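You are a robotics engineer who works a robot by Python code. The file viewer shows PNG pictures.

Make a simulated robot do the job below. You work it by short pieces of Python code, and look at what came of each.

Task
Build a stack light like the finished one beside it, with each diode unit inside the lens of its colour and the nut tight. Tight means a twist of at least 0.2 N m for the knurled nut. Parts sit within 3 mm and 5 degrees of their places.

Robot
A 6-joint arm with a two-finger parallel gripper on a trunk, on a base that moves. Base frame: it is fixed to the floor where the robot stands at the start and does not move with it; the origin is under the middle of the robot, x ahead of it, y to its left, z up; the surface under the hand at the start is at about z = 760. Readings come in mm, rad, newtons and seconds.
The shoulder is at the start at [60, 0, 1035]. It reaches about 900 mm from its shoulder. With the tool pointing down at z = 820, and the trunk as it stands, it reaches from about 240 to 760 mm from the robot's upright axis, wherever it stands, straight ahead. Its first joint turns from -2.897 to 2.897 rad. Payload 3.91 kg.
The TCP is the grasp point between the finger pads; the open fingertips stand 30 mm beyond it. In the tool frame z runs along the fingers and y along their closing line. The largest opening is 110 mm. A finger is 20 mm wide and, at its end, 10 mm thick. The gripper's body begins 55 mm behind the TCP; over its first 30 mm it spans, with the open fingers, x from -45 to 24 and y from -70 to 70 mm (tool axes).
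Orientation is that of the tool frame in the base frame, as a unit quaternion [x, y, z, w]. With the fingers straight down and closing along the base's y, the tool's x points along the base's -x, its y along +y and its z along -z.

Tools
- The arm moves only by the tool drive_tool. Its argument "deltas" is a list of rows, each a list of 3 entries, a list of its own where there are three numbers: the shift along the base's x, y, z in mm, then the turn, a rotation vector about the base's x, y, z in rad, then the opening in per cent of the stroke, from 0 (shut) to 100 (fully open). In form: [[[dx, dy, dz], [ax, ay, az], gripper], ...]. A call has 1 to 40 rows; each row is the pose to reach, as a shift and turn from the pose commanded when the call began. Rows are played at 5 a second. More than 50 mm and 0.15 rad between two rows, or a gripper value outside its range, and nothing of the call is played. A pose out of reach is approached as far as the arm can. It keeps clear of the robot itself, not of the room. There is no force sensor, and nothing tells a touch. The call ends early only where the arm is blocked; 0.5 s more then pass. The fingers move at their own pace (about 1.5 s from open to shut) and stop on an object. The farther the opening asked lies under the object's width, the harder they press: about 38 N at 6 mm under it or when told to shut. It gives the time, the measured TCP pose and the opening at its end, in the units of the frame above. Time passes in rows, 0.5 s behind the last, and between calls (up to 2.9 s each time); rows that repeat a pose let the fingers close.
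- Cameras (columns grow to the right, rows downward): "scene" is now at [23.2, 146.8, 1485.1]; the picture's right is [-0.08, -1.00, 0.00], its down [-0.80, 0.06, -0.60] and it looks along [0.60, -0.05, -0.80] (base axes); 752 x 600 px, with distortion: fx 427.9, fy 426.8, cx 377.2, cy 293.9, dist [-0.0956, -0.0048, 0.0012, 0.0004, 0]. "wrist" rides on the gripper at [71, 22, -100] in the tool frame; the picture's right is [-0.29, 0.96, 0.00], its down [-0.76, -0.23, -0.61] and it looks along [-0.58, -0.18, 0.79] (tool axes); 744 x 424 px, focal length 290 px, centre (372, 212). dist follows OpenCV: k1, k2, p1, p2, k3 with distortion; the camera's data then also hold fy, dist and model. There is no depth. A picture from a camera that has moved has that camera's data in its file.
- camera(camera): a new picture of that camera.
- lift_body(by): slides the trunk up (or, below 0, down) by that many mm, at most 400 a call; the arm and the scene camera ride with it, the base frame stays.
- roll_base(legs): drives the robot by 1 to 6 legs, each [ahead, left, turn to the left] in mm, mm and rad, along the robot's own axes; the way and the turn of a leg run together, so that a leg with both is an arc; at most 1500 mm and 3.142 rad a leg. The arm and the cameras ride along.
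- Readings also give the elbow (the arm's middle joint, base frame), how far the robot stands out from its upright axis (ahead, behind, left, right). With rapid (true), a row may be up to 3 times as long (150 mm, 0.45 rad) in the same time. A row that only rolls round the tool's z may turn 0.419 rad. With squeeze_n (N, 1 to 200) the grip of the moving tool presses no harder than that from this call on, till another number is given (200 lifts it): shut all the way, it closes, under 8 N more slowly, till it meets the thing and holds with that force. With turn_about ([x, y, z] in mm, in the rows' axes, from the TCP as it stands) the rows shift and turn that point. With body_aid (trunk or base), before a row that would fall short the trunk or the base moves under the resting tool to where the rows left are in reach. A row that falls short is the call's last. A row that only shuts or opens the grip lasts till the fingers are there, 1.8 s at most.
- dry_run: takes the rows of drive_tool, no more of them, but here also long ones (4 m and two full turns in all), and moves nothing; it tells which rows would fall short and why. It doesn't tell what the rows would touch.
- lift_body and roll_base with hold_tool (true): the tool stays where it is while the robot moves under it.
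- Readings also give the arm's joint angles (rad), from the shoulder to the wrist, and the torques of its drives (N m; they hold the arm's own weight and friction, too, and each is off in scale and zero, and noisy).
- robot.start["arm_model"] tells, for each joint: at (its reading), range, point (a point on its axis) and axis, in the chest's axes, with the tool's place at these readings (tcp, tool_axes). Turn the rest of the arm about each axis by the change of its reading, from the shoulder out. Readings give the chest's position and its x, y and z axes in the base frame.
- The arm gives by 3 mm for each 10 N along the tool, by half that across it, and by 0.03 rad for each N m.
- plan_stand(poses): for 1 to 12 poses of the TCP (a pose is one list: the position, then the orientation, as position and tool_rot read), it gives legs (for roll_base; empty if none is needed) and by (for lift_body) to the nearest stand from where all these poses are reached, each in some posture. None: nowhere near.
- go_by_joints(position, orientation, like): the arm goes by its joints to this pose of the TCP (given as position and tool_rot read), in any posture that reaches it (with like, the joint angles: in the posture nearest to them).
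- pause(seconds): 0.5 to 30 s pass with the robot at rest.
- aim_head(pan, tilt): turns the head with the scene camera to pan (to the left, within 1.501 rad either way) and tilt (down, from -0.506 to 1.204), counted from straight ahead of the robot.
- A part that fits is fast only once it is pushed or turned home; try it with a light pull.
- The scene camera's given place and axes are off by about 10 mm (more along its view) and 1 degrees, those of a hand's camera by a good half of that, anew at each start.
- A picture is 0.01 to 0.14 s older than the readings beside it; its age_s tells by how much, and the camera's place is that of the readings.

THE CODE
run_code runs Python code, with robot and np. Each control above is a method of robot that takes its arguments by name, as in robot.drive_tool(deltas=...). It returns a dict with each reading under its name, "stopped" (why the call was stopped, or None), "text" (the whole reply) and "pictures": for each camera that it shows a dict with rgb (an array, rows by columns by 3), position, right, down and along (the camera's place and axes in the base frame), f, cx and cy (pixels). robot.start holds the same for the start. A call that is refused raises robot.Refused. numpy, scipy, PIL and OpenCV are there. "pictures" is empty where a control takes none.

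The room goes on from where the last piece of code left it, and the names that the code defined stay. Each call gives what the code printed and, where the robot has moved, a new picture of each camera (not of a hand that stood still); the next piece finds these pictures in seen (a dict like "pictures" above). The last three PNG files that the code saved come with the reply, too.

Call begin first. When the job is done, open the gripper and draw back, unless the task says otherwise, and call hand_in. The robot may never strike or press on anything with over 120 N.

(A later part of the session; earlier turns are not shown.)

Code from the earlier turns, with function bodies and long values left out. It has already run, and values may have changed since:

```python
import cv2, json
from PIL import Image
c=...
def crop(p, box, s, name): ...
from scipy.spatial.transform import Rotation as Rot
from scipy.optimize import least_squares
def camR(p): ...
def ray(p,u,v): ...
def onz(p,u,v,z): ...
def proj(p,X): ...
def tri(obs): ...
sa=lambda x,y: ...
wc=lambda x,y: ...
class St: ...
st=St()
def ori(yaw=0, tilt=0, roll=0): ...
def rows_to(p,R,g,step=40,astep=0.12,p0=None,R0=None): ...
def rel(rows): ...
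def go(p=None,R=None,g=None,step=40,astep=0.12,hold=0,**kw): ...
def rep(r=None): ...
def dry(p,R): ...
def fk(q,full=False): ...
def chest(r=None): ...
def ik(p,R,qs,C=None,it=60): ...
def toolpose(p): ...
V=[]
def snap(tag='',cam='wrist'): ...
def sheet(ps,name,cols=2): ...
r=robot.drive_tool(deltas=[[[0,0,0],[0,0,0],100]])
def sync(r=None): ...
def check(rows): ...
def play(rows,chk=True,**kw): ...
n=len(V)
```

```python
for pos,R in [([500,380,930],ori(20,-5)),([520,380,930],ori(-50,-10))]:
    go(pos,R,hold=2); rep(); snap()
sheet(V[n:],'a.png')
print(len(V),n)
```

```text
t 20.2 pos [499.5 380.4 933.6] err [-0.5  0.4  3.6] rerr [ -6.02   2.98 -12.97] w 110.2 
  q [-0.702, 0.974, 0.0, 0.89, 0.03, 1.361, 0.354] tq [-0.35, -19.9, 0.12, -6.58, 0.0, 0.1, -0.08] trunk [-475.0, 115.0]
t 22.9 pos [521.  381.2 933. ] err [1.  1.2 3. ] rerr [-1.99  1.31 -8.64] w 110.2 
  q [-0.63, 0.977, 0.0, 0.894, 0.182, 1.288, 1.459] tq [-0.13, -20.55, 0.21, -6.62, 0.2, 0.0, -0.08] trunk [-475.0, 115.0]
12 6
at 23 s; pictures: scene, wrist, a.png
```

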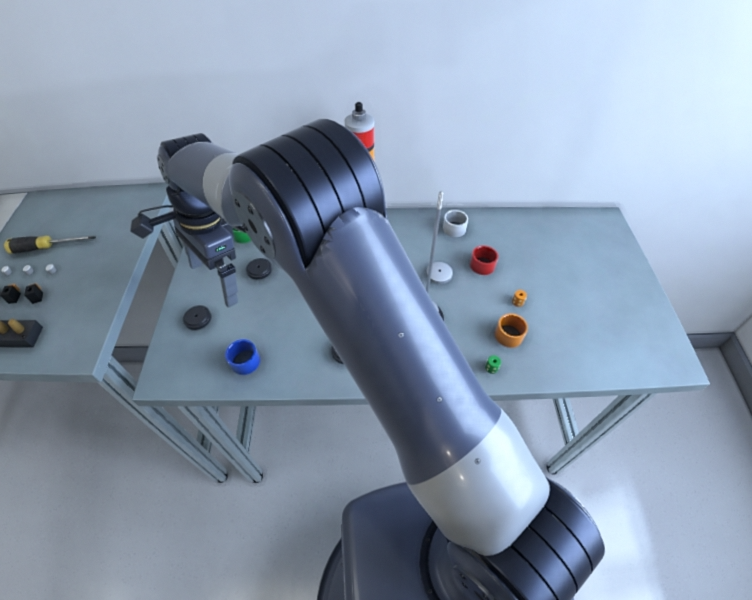

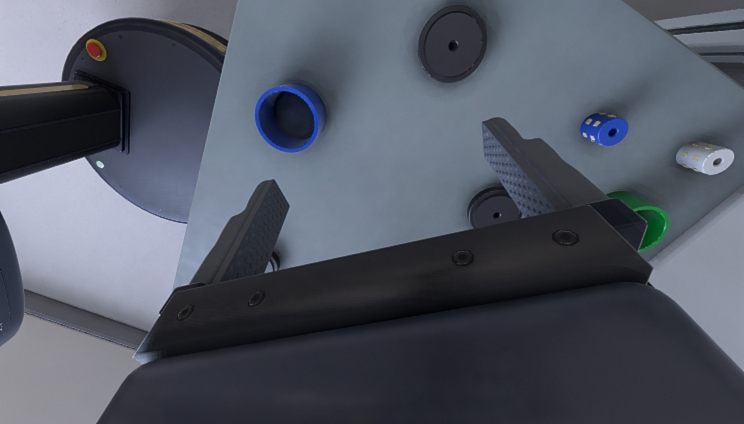

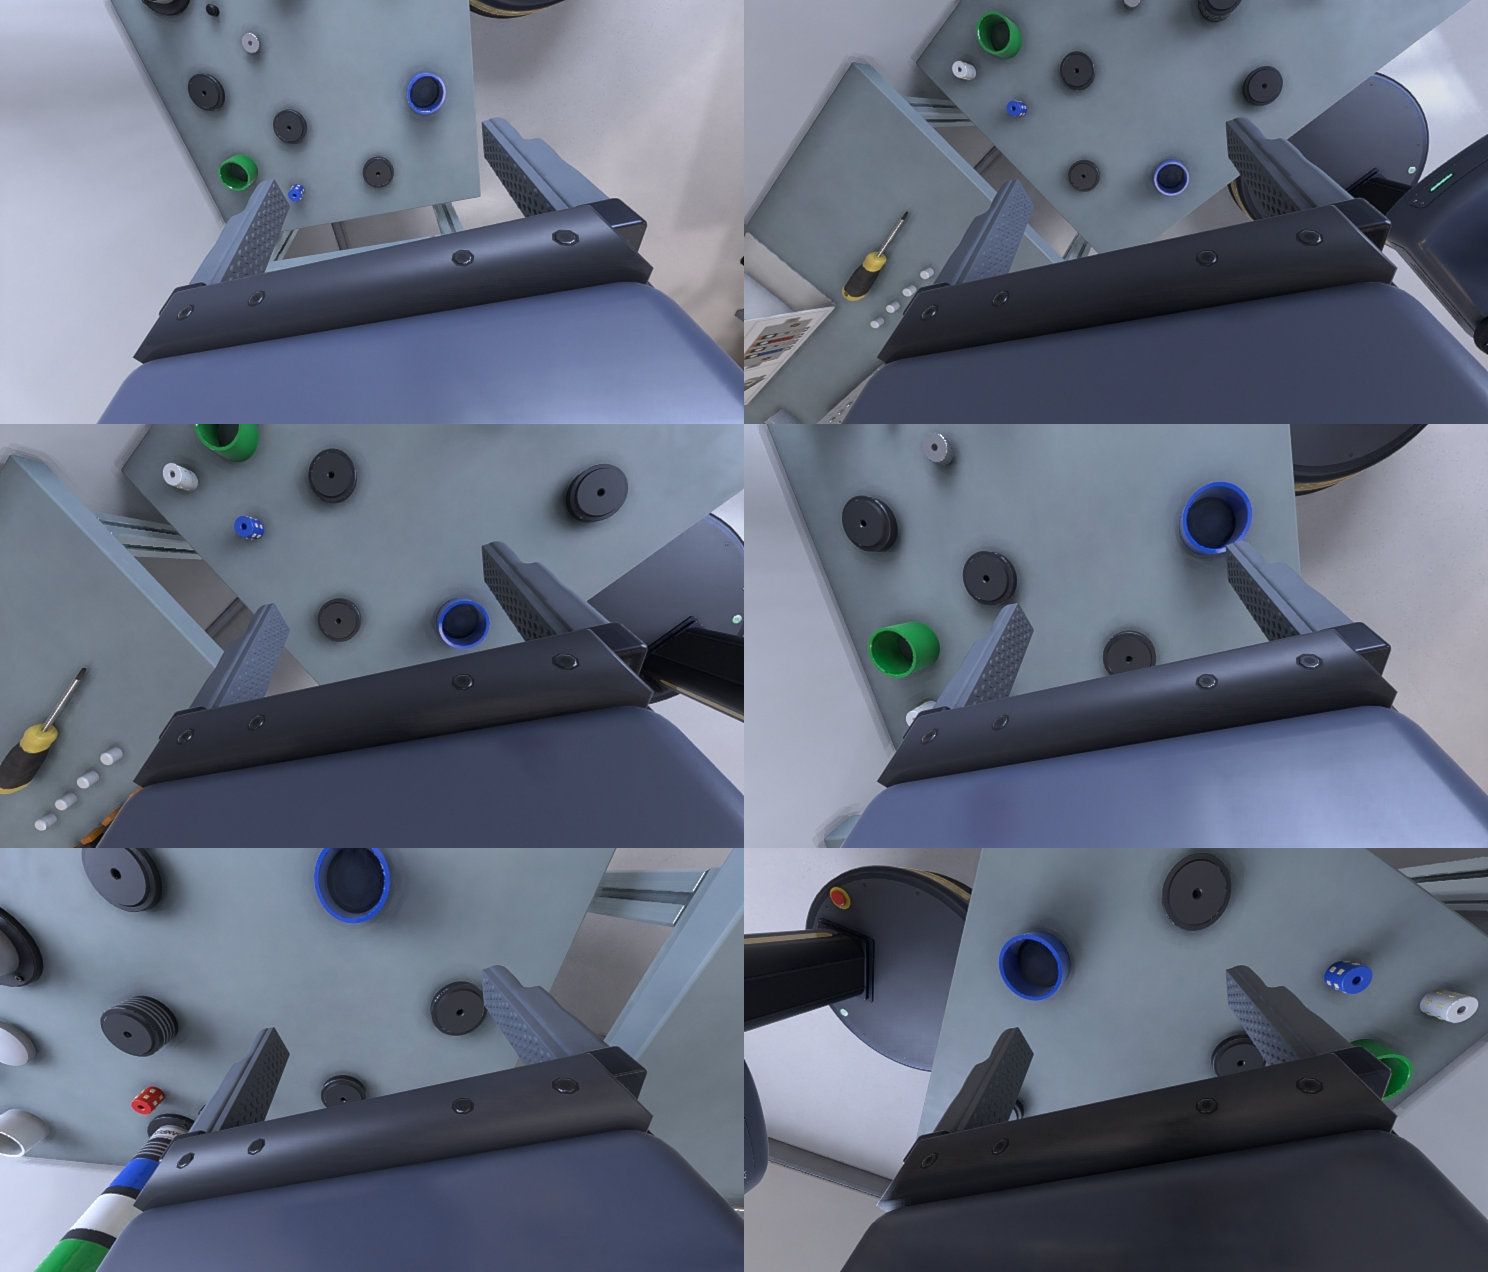

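```python
man={0:dict(dG=(374,14),dO=(348,124),lid=(436,144),snd=(540,99),nut=(579,130),disc2=(658,108),disc3=(596,170),dB=(727,111),dW=(717,157)),
1:dict(dG=(384,111),dO=(357,204),lid=(445,225),disc1=(558,101),disc2=(674,200)),
2:dict(dG=(309,77),dO=(292,175),lid=(384,196),disc1=(485,65),disc2=(604,166),disc4=(692,74),dB=(679,171),dW=(678,218),dR=(466,210)),
3:dict(dG=(217,18),dO=(179,115),lid=(273,169),disc1=(394,73),snd=(369,160),nut=(409,205),dR=(349,208),disc2=(476,207),disc4=(560,150)),
4:dict(dG=(113,84),lid=(218,199),disc1=(280,76),snd=(291,162),nut=(352,194),dR=(297,215),disc2=(418,176),disc3=(385,234),disc4=(476,92),dB=(483,182)),
6:dict(nut=(250,43),disc3=(204,92),disc2=(289,127),disc4=(378,173),dB=(294,195)),
7:dict(disc2=(333,70),dB=(269,108),dW=(215,69),disc4=(339,176),disc1=(520,86)),
8:dict(disc2=(331,50),dB=(244,102),dW=(172,49),disc4=(339,196),disc1=(600,68)),
9:dict(nut=(190,22),disc3=(119,99),disc2=(242,154),disc4=(385,235)),
10:dict(disc1=(115,25),snd=(127,184),disc4=(460,163),disc2=(343,250),dR=(143,255)),
11:dict(disc4=(453,45),dB=(613,132),dW=(716,162),disc2=(497,215))}
def darkc(p,uv,r):
    g=p['rgb'].astype(float).max(2); u,v=uv
    for it in range(4):
        x0,y0=int(round(u)),int(round(v)); R=int(r+3)
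        ys,xs=np.mgrid[max(0,y0-R):min(g.shape[0],y0+R+1),max(0,x0-R):min(g.shape[1],x0+R+1)]
        G=g[ys,xs]; d=np.hypot(xs-u,ys-v)
        bg=np.median(G[(d>r)&(d<r+1.5)]); mn=G[d<=r].min()
        w=np.clip((bg-G)/(bg-mn+1e-6)-0.2,0,0.35)*(d<=r+0.5)
        u,v=(w*xs).sum()/w.sum(),(w*ys).sum()/w.sum()
    return u,v
OBS=[]; tiles=[]
for i,d in man.items():
    for k,uv in d.items():
        r=3 if i<8 else (4.5 if i==8 else 5.5)
        u,v=darkc(V[i],uv,r); OBS.append((i,k,u,v))
def corr(p,c=None):
    c=CAL if c is None else c
    R=camR(p); U,_,Vt=np.linalg.svd(R); R=U@Vt
    R2=R@Rot.from_rotvec(c[3:6]).as_matrix(); q=dict(p)
    q['position']=np.array(p['position'])+R@c[:3]; q['right'],q['down'],q['along']=R2.T
    if len(c)>6: q['f']=p['f']*(1+c[6])
    return q
def BA(OBS,free_f=False):
    names=sorted({o[1] for o in OBS})
    X0=np.array([tri([(V[i],u,v) for i,k,u,v in OBS if k==nm])[0] for nm in names])
    nc=7 if free_f else 6
    def res(x):
        X=x[nc:].reshape(-1,3); cs={i:corr(V[i],x[:nc]) for i in {o[0] for o in OBS}}
        return np.concatenate([proj(cs[i],X[names.index(k)])[0]-(u,v) for i,k,u,v in OBS])
    s=least_squares(res,np.r_[np.zeros(nc),X0.ravel()],loss='soft_l1',f_scale=0.4,x_scale='jac')
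    rr=res(s.x).reshape(-1,2); cov=np.linalg.inv(s.jac.T@s.jac)*np.mean(rr**2)
    print('rms',np.sqrt(np.mean(rr**2)),'cal',s.x[:3],s.x[3:nc]*1000,'sd',np.sqrt(np.diag(cov))[:3],np.sqrt(np.diag(cov))[3:nc]*1000)
    for o,r_ in zip(OBS,rr):
        if np.linalg.norm(r_)>0.8: print(o[:2],r_)
    return s.x[:nc],dict(zip(names,s.x[nc:].reshape(-1,3)))
c7,_=BA(OBS,True)
CAL,PT=BA(OBS)
for k,v in PT.items(): print(k,v)
```

```text
rms 0.6745952338763862 cal [ -3.22   6.8  -12.42] [ 2.18  4.06 -3.46  3.27] sd [1.18 0.87 2.17] [2.15 2.51 1.17 3.7 ]
(2, 'dR') [-2.56 -0.2 ]
(3, 'dG') [ 0.72 -0.82]
(3, 'snd') [ 0.68 -0.53]
(3, 'disc2') [ 1.03 -0.04]
(4, 'snd') [0.87 0.14]
(4, 'dR') [ 2.09 -0.06]
(7, 'disc2') [ 0.63 -0.67]
(7, 'dB') [ 0.56 -0.71]
(7, 'dW') [ 0.24 -0.77]
(8, 'disc2') [-1.81 -0.14]
(8, 'dB') [-2.3   0.07]
(8, 'dW') [-3.04 -0.02]
(8, 'disc4') [-1.52  0.46]
(8, 'disc1') [-2.19  0.37]
(9, 'disc2') [0.96 0.09]
(9, 'disc4') [1.27 0.11]
(10, 'disc4') [-0.72  1.3 ]
(10, 'disc2') [-0.84  1.18]
(10, 'dR') [-0.07  1.79]
rms 0.6818560413926289 cal [ -2.63   6.53 -11.32] [ 1.49  2.86 -3.67] sd [1.01 0.81 1.9 ] [2.01 2.21 1.14]
(2, 'dR') [-2.67 -0.17]
(3, 'dG') [ 0.6  -0.89]
(3, 'snd') [ 0.71 -0.53]
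(3, 'disc2') [ 0.96 -0.07]
(4, 'snd') [1.04 0.14]
(4, 'dR') [ 2.2  -0.09]
(7, 'disc2') [ 0.64 -0.64]
(7, 'dB') [ 0.71 -0.72]
(7, 'dW') [ 0.62 -0.67]
(7, 'disc4') [ 0.73 -0.39]
(8, 'disc2') [-2.   -0.19]
(8, 'dB') [-2.32  0.04]
(8, 'dW') [-2.8   0.06]
(8, 'disc4') [-1.63  0.39]
(8, 'disc1') [-2.29  0.36]
(9, 'disc4') [0.96 0.14]
(10, 'disc4') [-0.94  1.41]
(10, 'disc2') [-0.95  1.15]
(10, 'dR') [-0.07  1.79]
dB [700.1  458.26 793.19]
dG [ 383.35 -106.31  790.82]
dO [ 529.2  -200.05  791.35]
dR [693.68  96.59 776.5 ]
dW [799.8  474.48 793.26]
disc1 [442.69 163.26 777.15]
disc2 [665.29 346.03 780.11]
disc3 [775.44 258.06 780.01]
disc4 [544.39 462.56 780.83]
lid [618.14 -47.84 778.73]
nut [672.41 217.16 778.02]
snd [580.47 133.14 798.04]
at 23 s; pictures: none, as the robot has not moved
```

```python
def rest(t=1.0):
    st.last=robot.pause(seconds=t); return st.last
def look(pos=None,R=None,tag='',**kw):
    if pos is not None or R is not None: go(pos,R,**kw)
    rest(); return snap(tag)
n=len(V)
look()
look([520,380,870],ori(-50,5))
look([600,340,880],ori(20,0))
look([560,360,880],ori(100,0))
look([520,350,900],ori(170,-15))
look([480,330,1000],ori(170,-40))
look([450,300,1160],ori(90,0))
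look([450,100,1160],ori(90,0))
look([450,-100,1160],ori(0,0))
look([420,-100,1170],ori(-90,0)); rep()
sheet(V[n:n+6],'a.png'); sheet(V[n+6:],'b.png')
s=snap('hand','scene'); crop(s,(420,0,752,260),4,'c.png')
```

```text
t 55.5 pos [ 421.5 -100.  1173.9] err [1.5 0.  3.9] rerr [ 0.    0.   -4.24] w 110.2 
  q [0.271, 0.187, 0.0, 1.353, 0.002, 1.604, 1.302] tq [-0.05, -9.05, 0.13, -7.18, 0.03, -0.03, -0.04] trunk [-475.0, 115.0]
at 55 s; pictures: scene, wrist, a.png, b.png, c.png
```

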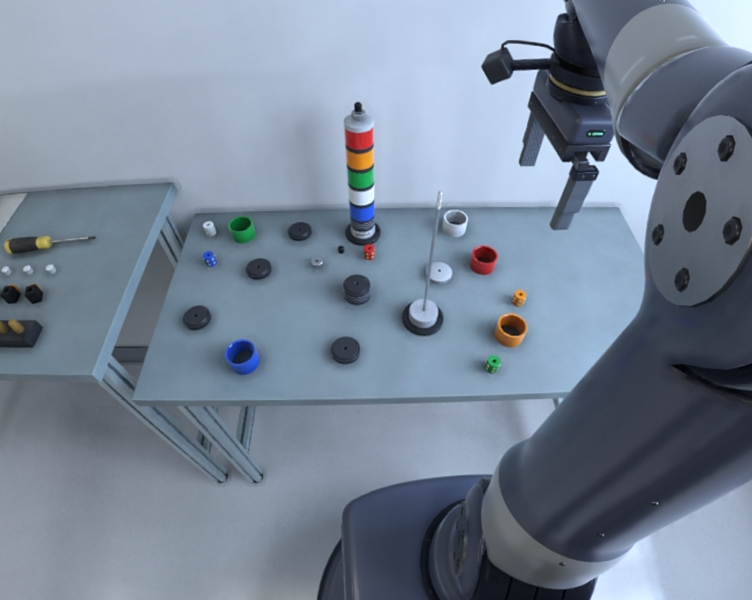

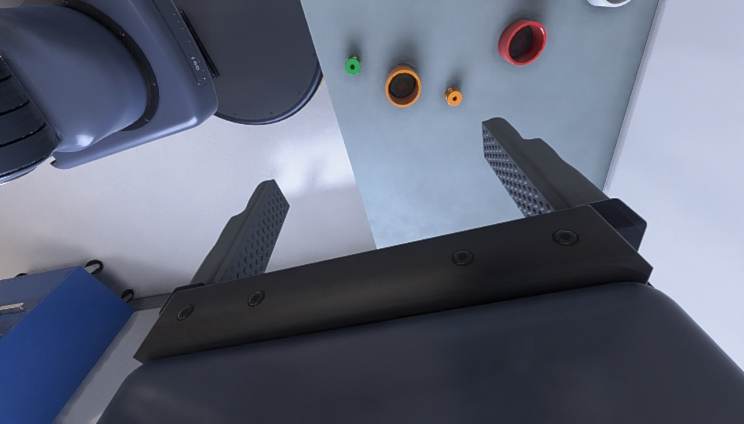

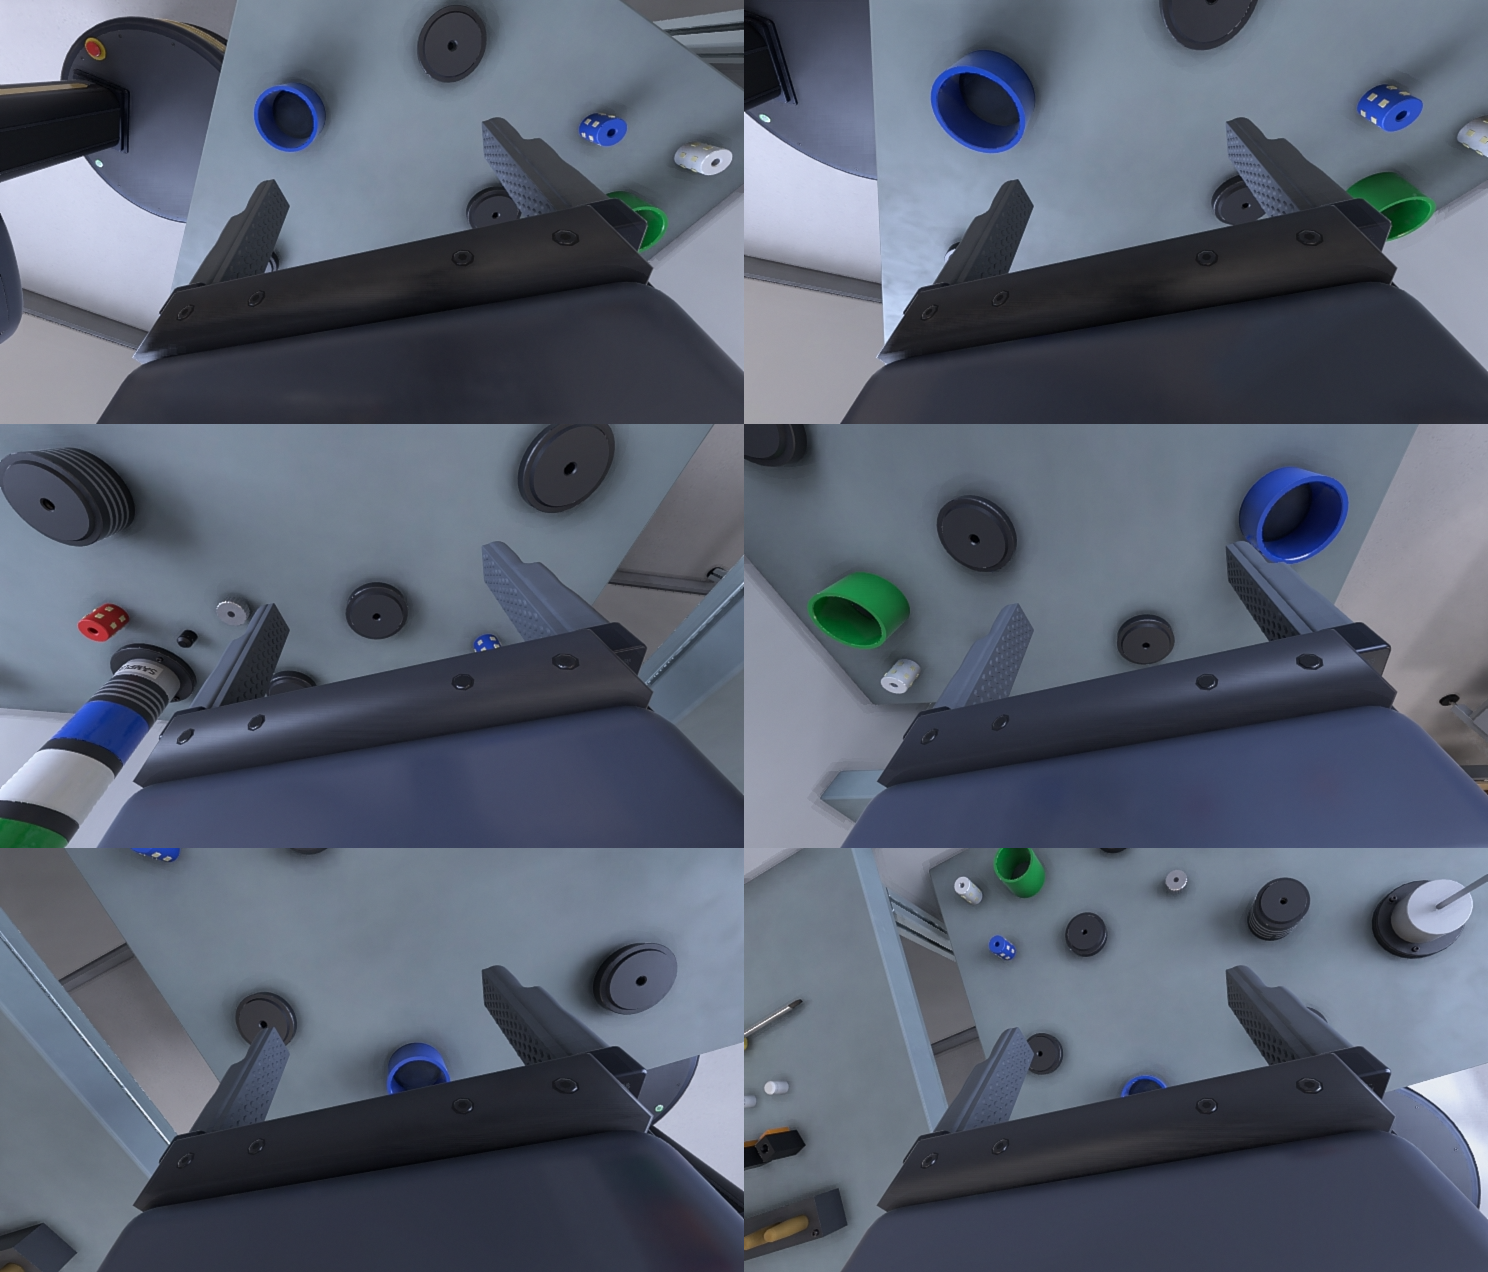

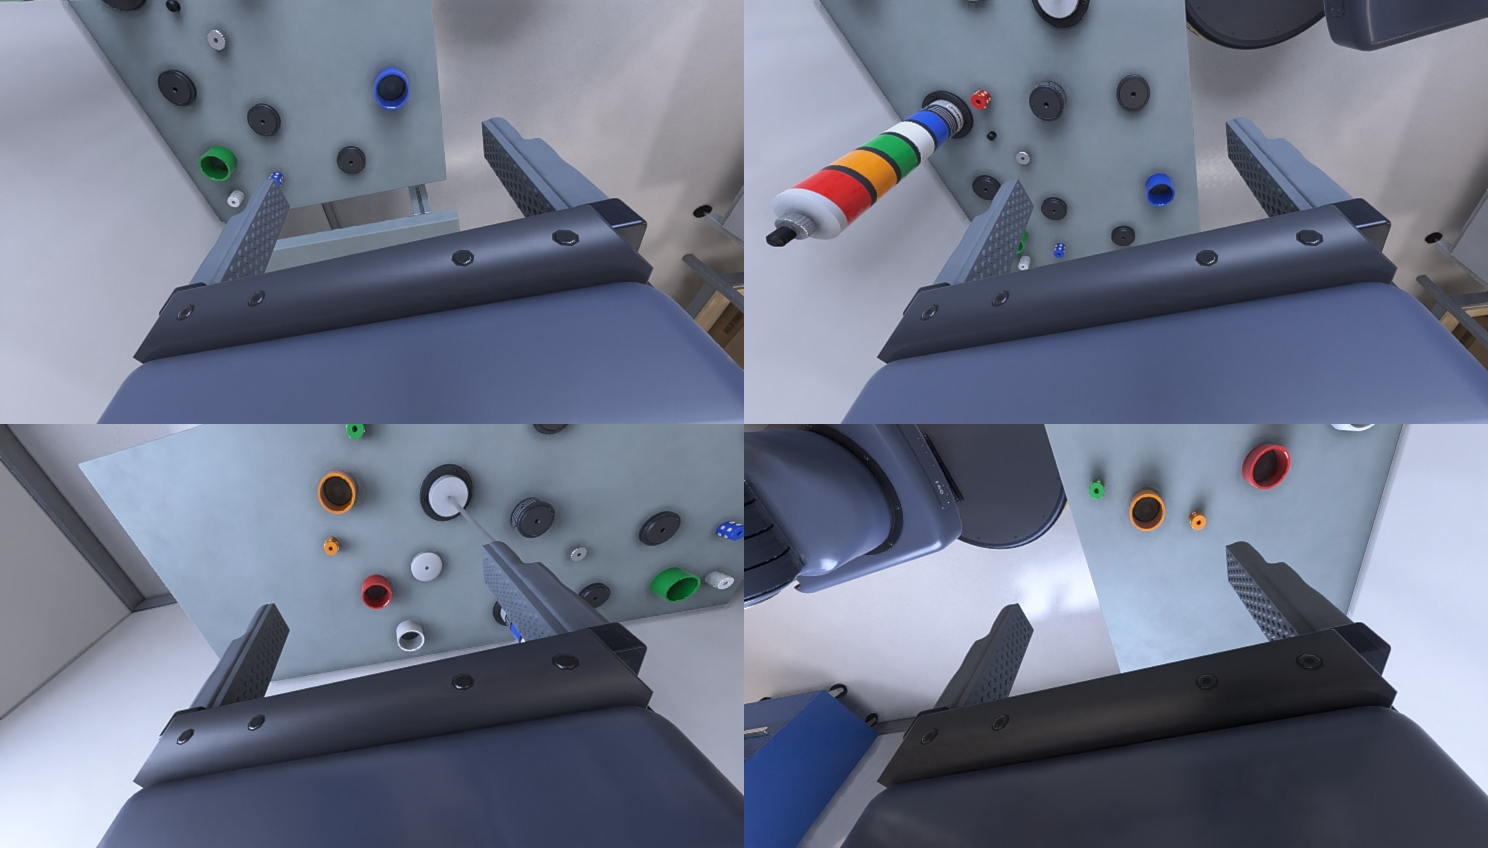

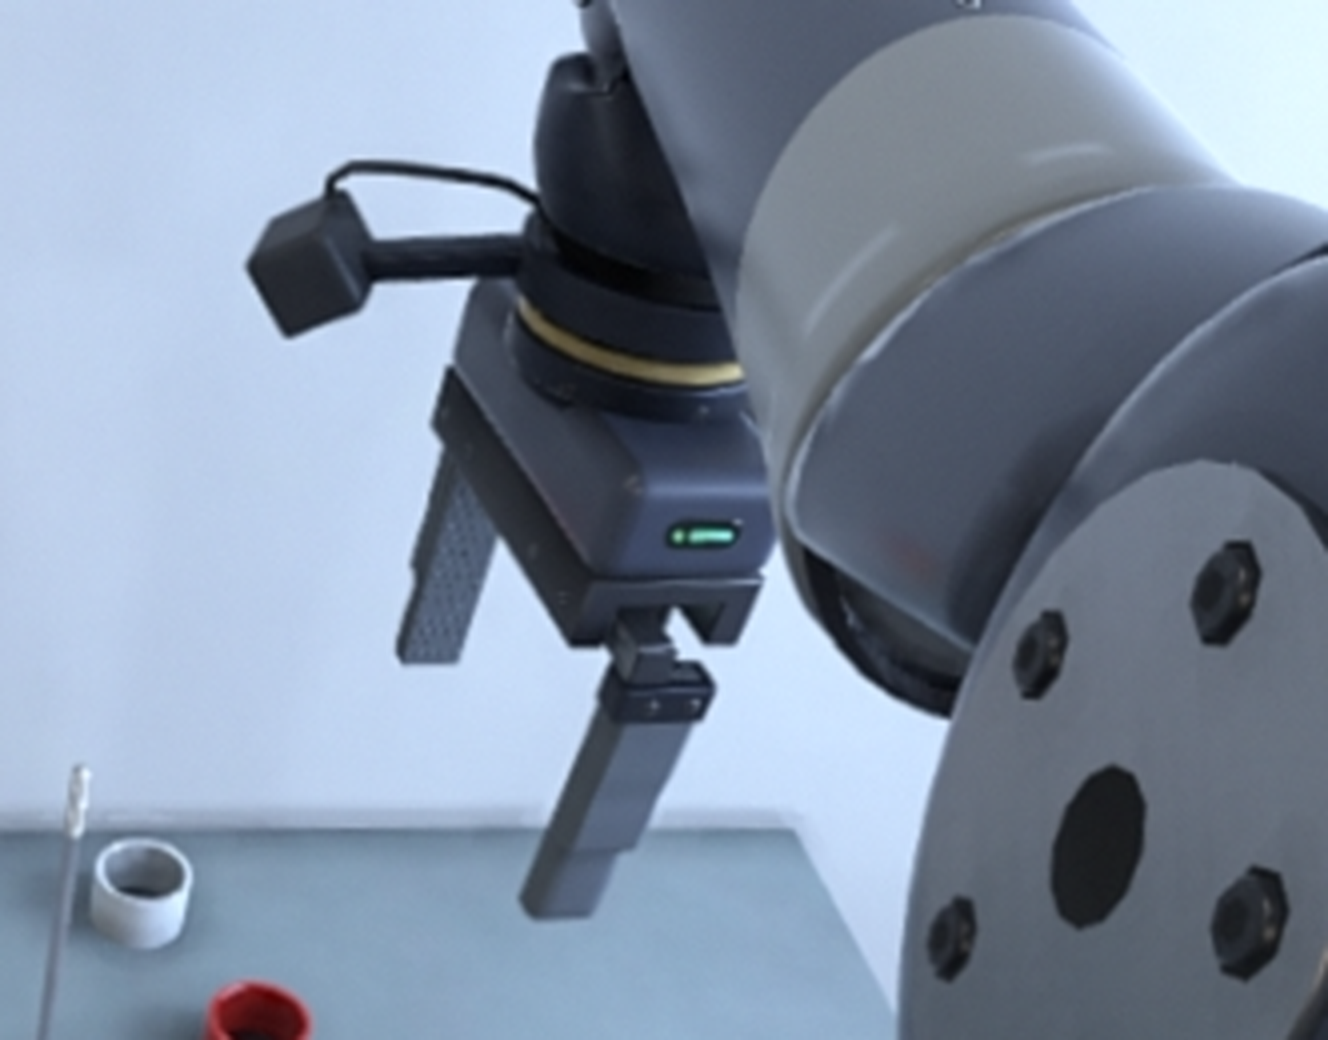

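```python
PT['dR']=np.array([684,98,792.])
# mask of the gripper in the wrist picture (open)
gm=np.zeros((424,744),np.uint8)
cv2.fillPoly(gm,[np.array([(95,424),(130,355),(172,285),(228,215),(260,178),(276,176),(293,205),(270,268),(520,215),(480,158),(479,118),(500,113),(545,135),(612,196),(650,220),(656,275),(744,370),(744,424)],np.int32)],1)
def autoobs(idx,names=None,show=None):
    O=[];tiles=[]
    for i in idx:
        c=corr(V[i])
        for k,X in PT.items():
            if names and k not in names: continue
            dep=(X-c['position'])@c['along']
            if dep<30: continue
            u,v=proj(c,X)[0]; r=4.0*290/dep+1.0
            if not(r+2<u<742-r and r+2<v<422-r): continue
            if gm[max(0,int(v-r)):int(v+r+1),max(0,int(u-r)):int(u+r+1)].any(): continue
            try: u2,v2=darkc(V[i],(u,v),r)
            except Exception as e: continue
            if np.hypot(u2-u,v2-v)>4: continue
            O.append((i,k,u2,v2))
            M=np.array([[5,0,60-5*u2],[0,5,60-5*v2]]); t=cv2.warpAffine(V[i]['rgb'],M,(120,120),flags=cv2.INTER_CUBIC)
            cv2.circle(t,(60,60),1,(255,0,0),-1); cv2.putText(t,f'{i}{k}',(2,12),0,0.45,(255,255,0),1); tiles.append(t)
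    if show: sheet(tiles,show,cols=10)
    return O
O2=autoobs(range(12,22),show='a.png')
from collections import Counter
cnt=Counter(o[1] for o in O2); O2=[o for o in O2 if cnt[o[1]]>1]
c7,_=BA(O2,True); CAL,P2=BA(O2)
for k,v in P2.items(): print(k,v)
```

```text
rms 0.35671765113370096 cal [-1.81  2.47 -7.16] [-3.24  1.45 -4.27 -1.74] sd [0.42 0.39 0.81] [0.92 0.88 0.67 1.91]
(15, 'dW') [-0.11  1.31]
(15, 'disc4') [-1.36  1.35]
rms 0.35456156508762976 cal [-1.97  2.59 -7.73] [-2.85  1.7  -4.16] sd [0.38 0.37 0.51] [0.81 0.81 0.66]
(15, 'dW') [-0.1  1.3]
(15, 'disc4') [-1.18  1.35]
dB [702.73 459.65 784.01]
dO [ 529.5  -201.03  785.71]
dW [804.   475.79 783.83]
disc1 [443.63 161.81 773.32]
disc2 [666.83 345.58 771.93]
disc3 [776.11 256.22 773.35]
disc4 [544.99 463.31 772.42]
nut [672.59 216.11 771.17]
snd [580.74 131.64 793.26]
at 55 s; pictures: a.png
```

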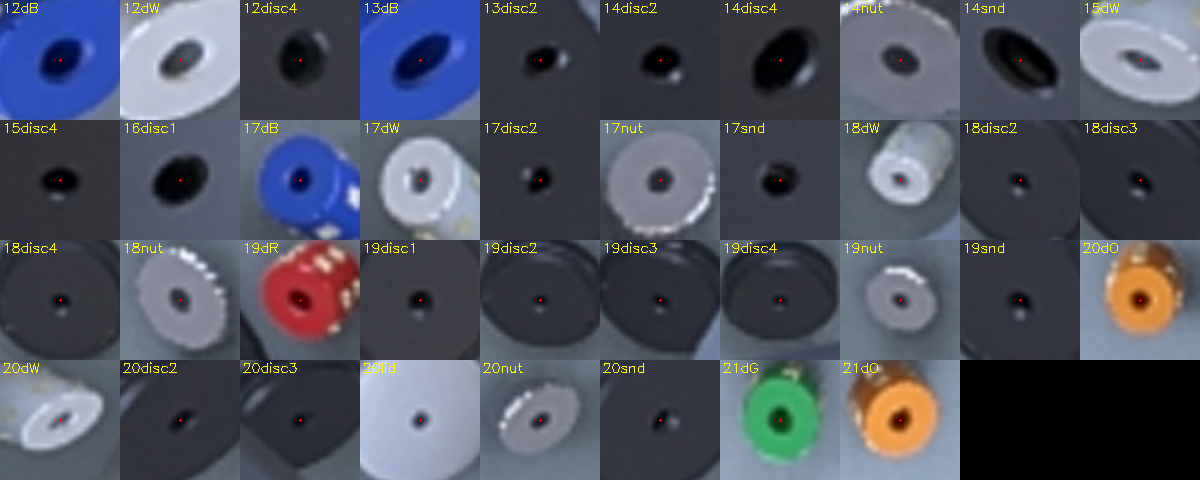

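```python
Ts=[];Rs=[]
for p in V[12:22]:
    tp,tR=toolpose(p); Ts.append(tR.inv().apply(p['position']-tp)); Rs.append((tR.inv()*Rot.from_matrix(camR(p))).as_quat())
print(np.array(Ts)); HE_t=np.mean(Ts,0); HE_R=Rot.from_quat(Rs).mean(); print(HE_t,HE_R.as_matrix().T, [(Rot.from_quat(q)*HE_R.inv()).magnitude().round(4) for q in Rs])
def tpose(p):
    R=Rot.from_matrix(camR(p))*HE_R.inv(); return np.array(p['position'])-R.apply(HE_t),R
def toolcam(c=None):
    M=HE_R.as_matrix(); return corr(dict(position=HE_t,right=M[:,0],down=M[:,1],along=M[:,2],f=V[12]['f'],cx=372.,cy=212.),c)
print(toolcam()['position'])
def overlay(p,box,s,polys,name=None,dots=()):
    x0,y0,x1,y1=[int(b) for b in box]; im=p['rgb'] if isinstance(p,dict) else p
    M=np.array([[s,0,-s*(x0-.5)-.5],[0,s,-s*(y0-.5)-.5]],float)
    t=cv2.warpAffine(im,M,(int((x1-x0)*s),int((y1-y0)*s)),flags=cv2.INTER_CUBIC)
    cols=[(255,0,0),(0,255,0),(255,255,0),(0,255,255),(255,0,255)]
    for k,P in enumerate(polys):
        Q=np.array(P)@M[:,:2].T+M[:,2]
        cv2.polylines(t,[np.round(Q*16).astype(np.int32)],False,cols[k%5],1,cv2.LINE_AA,4)
    for k,P in enumerate(dots):
        for q in np.atleast_2d(P)@M[:,:2].T+M[:,2]: cv2.circle(t,(int(round(q[0]*16)),int(round(q[1]*16))),20,cols[k%5],-1,cv2.LINE_AA,4)
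    if name: Image.fromarray(t).save(name)
    return t
def fingerpolys(c,w):
    out=[]
    for sg in(-1,1):
        y=sg*w/2
        out.append(proj(c,[(10,y,-30),(10,y,30),(-10,y,30),(-10,y,-30)])); out.append(proj(c,[(10,y,30),(10,y+sg*10,30),(10,y+sg*10,10)]))
    return out
c=toolcam()
a=overlay(V[18],(200,160,320,280),6,fingerpolys(c,110.2)); b=overlay(V[18],(460,100,580,220),6,fingerpolys(c,110.2))
sheet([a,b],'a.png')
```

```text
[[ 71.41  22.15 -98.57]
 [ 74.04  20.9  -98.89]
 [ 70.75  22.09 -98.38]
 [ 71.94  22.8  -97.53]
 [ 70.18  21.98 -98.34]
 [ 69.45  18.94 -99.74]
 [ 70.72  21.86 -98.33]
 [ 71.01  21.66 -96.73]
 [ 73.18  21.71 -98.02]
 [ 71.59  20.6  -98.  ]]
Traceback (most recent call last):
  File "code12", line 5, in <module>
    print(np.array(Ts)); HE_t=np.mean(Ts,0); HE_R=Rot.from_quat(Rs).mean(); print(HE_t,HE_R.as_matrix().T, [(Rot.from_quat(q)*HE_R.inv()).magnitude().round(4) for q in Rs])
                                                                                                            ^^^^^^^^^^^^^^^^^^^^^^^^^^^^^^^^^^^^^^^^^^^^^^^
AttributeError: 'float' object has no attribute 'round'
at 55 s; pictures: none, as the robot has not moved
```

```python
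def cmp():
    r=st.last; p=robot.camera(camera='wrist')['pictures']['wrist']
    tR=Rot.from_quat(r['tool_rot']); f_,Rf=fk(r['joint angles']); cp,cR=chest(r)
    print(r['time_s'],r['position'],r['tool_rot'],'cam',p['position'],'off',tR.inv().apply(p['position']-r['position']),'fk',cR@f_+cp,r['joint angles'], p['along']*1000)
for i in range(3): rest(0.5); cmp()
for i in range(2): go(); cmp(); rest(1); cmp()
go(st.p+[0,0,10]); cmp(); rest(1); cmp(); rest(2); cmp()
go(st.p+[0,0,-10]); cmp(); rest(1); cmp(); rest(2); cmp()
print(st.p)
```

```text
56.0 [421.5, -100.0, 1173.9] [0.709, 0.706, 0.0, 0.0] cam [ 442.3  -28.5 1271.9] off [ 71.59  20.5  -98.  ] fk [ 421.69  -99.45 1173.34] [0.271, 0.187, 0.0, 1.353, 0.002, 1.604, 1.302] [-178.  -579.8 -795.1]
56.5 [421.5, -100.0, 1173.9] [0.709, 0.706, 0.0, 0.0] cam [ 442.3  -28.5 1271.9] off [ 71.59  20.5  -98.  ] fk [ 421.69  -99.45 1173.34] [0.271, 0.187, 0.0, 1.353, 0.002, 1.604, 1.302] [-178.  -579.8 -795.1]
57.0 [421.5, -100.0, 1173.9] [0.709, 0.706, 0.0, 0.0] cam [ 442.3  -28.5 1271.9] off [ 71.59  20.5  -98.  ] fk [ 421.69  -99.45 1173.34] [0.271, 0.187, 0.0, 1.353, 0.002, 1.604, 1.302] [-178.  -579.8 -795.1]
57.2 [421.5, -100.0, 1173.9] [0.709, 0.706, 0.0, 0.0] cam [ 442.3  -28.5 1271.9] off [ 71.59  20.5  -98.  ] fk [ 421.69  -99.45 1173.34] [0.271, 0.187, 0.0, 1.353, 0.002, 1.604, 1.302] [-178.  -579.8 -795.1]
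58.2 [421.5, -100.0, 1173.9] [0.709, 0.706, 0.0, 0.0] cam [ 442.3  -28.5 1271.9] off [ 71.59  20.5  -98.  ] fk [ 421.69  -99.45 1173.34] [0.271, 0.187, 0.0, 1.353, 0.002, 1.604, 1.302] [-178.  -579.8 -795.1]
58.5 [421.5, -100.0, 1173.9] [0.709, 0.706, 0.0, 0.0] cam [ 442.3  -28.5 1271.9] off [ 71.59  20.5  -98.  ] fk [ 421.69  -99.45 1173.34] [0.271, 0.187, 0.0, 1.353, 0.002, 1.604, 1.302] [-178.  -579.8 -795.1]
59.5 [421.5, -100.0, 1173.9] [0.709, 0.706, 0.0, 0.0] cam [ 442.3  -28.5 1271.9] off [ 71.59  20.5  -98.  ] fk [ 421.69  -99.45 1173.34] [0.271, 0.187, 0.0, 1.353, 0.002, 1.604, 1.302] [-178.  -579.8 -795.1]
60.1 [420.1, -99.4, 1181.8] [0.708, 0.706, -0.001, 0.0] cam [ 440.5  -26.3 1280.7] off [ 73.02  20.05 -99.03] fk [ 420.6   -99.17 1181.99] [0.271, 0.182, 0.0, 1.333, 0.002, 1.627, 1.304] [-178.9 -581.3 -793.7]
61.1 [420.2, -99.5, 1181.5] [0.708, 0.706, 0.0, 0.001] cam [ 440.6  -26.4 1280.4] off [ 73.02  20.33 -98.97] fk [ 420.71  -99.17 1181.95] [0.271, 0.182, 0.0, 1.333, 0.002, 1.627, 1.304] [-179.6 -581.1 -793.7]
63.1 [420.1, -99.5, 1181.6] [0.708, 0.706, 0.0, 0.001] cam [ 440.6  -26.4 1280.4] off [ 73.02  20.43 -98.87] fk [ 420.71  -99.17 1181.95] [0.271, 0.182, 0.0, 1.333, 0.002, 1.627, 1.304] [-179.5 -581.1 -793.7]
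63.7 [418.4, -99.1, 1170.0] [0.708, 0.706, 0.001, 0.0] cam [ 440.9  -25.5 1270.1] off [ 73.81  22.43 -99.96] fk [ 420.22  -99.43 1170.84] [0.272, 0.183, 0.0, 1.365, 0.002, 1.595, 1.302] [-178.6 -579.8 -795. ]
64.7 [418.4, -99.0, 1170.2] [0.708, 0.706, 0.0, 0.001] cam [ 440.9  -25.4 1270.3] off [  73.52   22.43 -100.17] fk [ 420.1   -99.39 1171.17] [0.272, 0.182, 0.0, 1.365, 0.002, 1.595, 1.302] [-178.3 -580.  -794.9]
66.7 [418.4, -99.0, 1170.2] [0.708, 0.706, 0.0, 0.001] cam [ 440.9  -25.4 1270.3] off [  73.52   22.43 -100.17] fk [ 420.1   -99.39 1171.17] [0.272, 0.182, 0.0, 1.365, 0.002, 1.595, 1.302] [-178.3 -580.  -794.9]
[ 420. -100. 1170.]
at 67 s; pictures: scene, wrist
```

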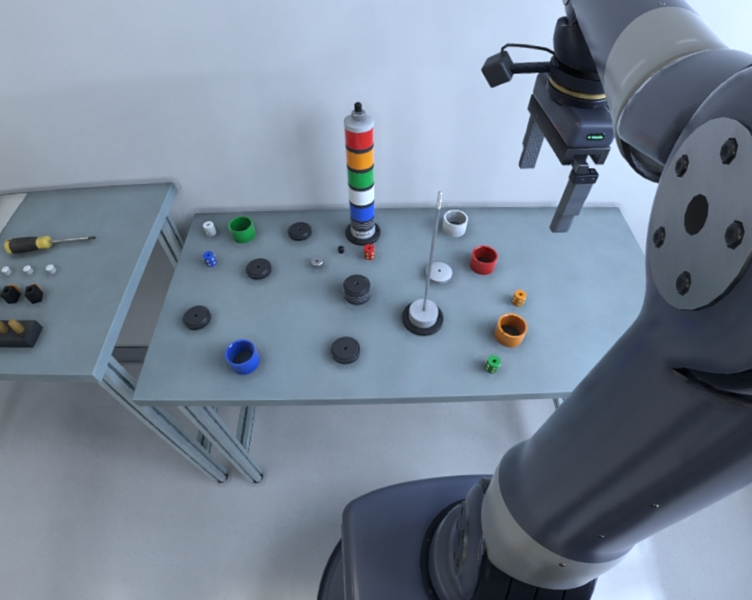

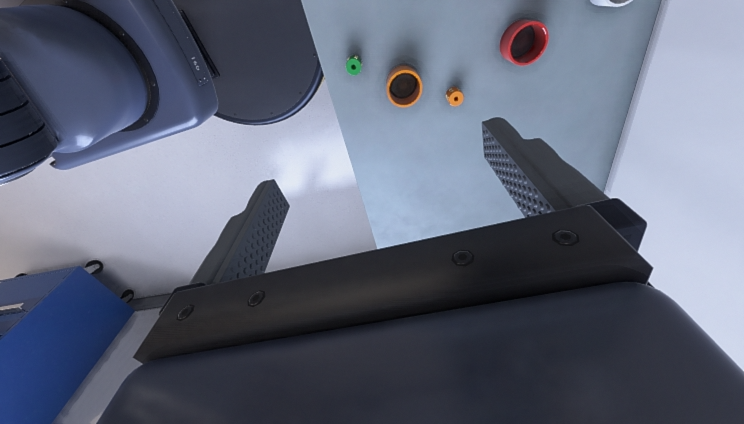

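```python
Ts=[];Rs=[]
for p in V[:22]:
    tp,tR=toolpose(p); Ts.append(tR.inv().apply(p['position']-tp)); Rs.append((tR.inv()*Rot.from_matrix(camR(p))).as_quat())
print(np.mean(Ts,0),np.std(Ts,0)); HE_R=Rot.from_quat(Rs).mean(); print(HE_R.as_matrix().T*1000, np.array([(Rot.from_quat(q)*HE_R.inv()).magnitude() for q in Rs])*1000)
HE_t=np.array([71.2,22.0,-99.6])
def tpose(p):
    R=Rot.from_matrix(camR(p))*HE_R.inv(); return np.array(p['position'])-R.apply(HE_t),R
def toolcam(c=None):
    M=HE_R.as_matrix(); return corr(dict(position=HE_t,right=M[:,0],down=M[:,1],along=M[:,2],f=V[12]['f'],cx=372.,cy=212.),c)
print(toolcam()['position'])
def overlay(p,box,s,polys,name=None,dots=()):
    x0,y0,x1,y1=[int(b) for b in box]; im=p['rgb'] if isinstance(p,dict) else p
    M=np.array([[s,0,-s*(x0-.5)-.5],[0,s,-s*(y0-.5)-.5]],float)
    t=cv2.warpAffine(im,M,(int((x1-x0)*s),int((y1-y0)*s)),flags=cv2.INTER_CUBIC)
    cols=[(255,0,0),(0,255,0),(255,255,0),(0,255,255),(255,0,255)]
    for k,P in enumerate(polys):
        Q=np.array(P)@M[:,:2].T+M[:,2]
        cv2.polylines(t,[np.round(Q*16).astype(np.int32)],False,cols[k%5],1,cv2.LINE_AA,4)
    for k,P in enumerate(dots):
        for q in np.atleast_2d(P)@M[:,:2].T+M[:,2]: cv2.circle(t,(int(round(q[0]*16)),int(round(q[1]*16))),20,cols[k%5],-1,cv2.LINE_AA,4)
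    if name: Image.fromarray(t).save(name)
    return t
def fingerpolys(c,w):
    out=[]
    for sg in(-1,1):
        y=sg*w/2
        out.append(proj(c,[(10,y,-30),(10,y,30),(-10,y,30),(-10,y,-30)])); out.append(proj(c,[(10,y,30),(10,y+sg*10,30),(10,y+sg*10,10)]))
    return out
c=toolcam()
go([420,-250,1170],ori(-60,10))
FV=[]
for g in (100,55,22,0):
    go(g=g); rest(); FV.append(snap('fing')); print(st.last['gripper_width'])
go(g=100)
T=[overlay(p,(190,90,600,270),3.6,fingerpolys(c,p['rd']['gripper_width'])) for p in FV]
sheet(T[:2],'a.png',1); sheet(T[2:],'b.png',1)
```

```text
[ 71.46  21.71 -98.49] [1.49 1.07 0.83]
[[-290.07  957.01    0.09]
 [-759.7  -230.21 -608.16]
 [-581.99 -176.48  793.81]] [3.54 2.81 2.44 3.04 2.27 2.67 3.47 1.98 2.27 1.96 3.56 1.85 1.5  1.29 0.93 2.96 1.01 2.   2.48 3.1  2.14 2.24]
[  74.3    20.88 -107.32]
110.2
61.2
24.0
0.0
at 78 s; pictures: scene, wrist, a.png, b.png
```

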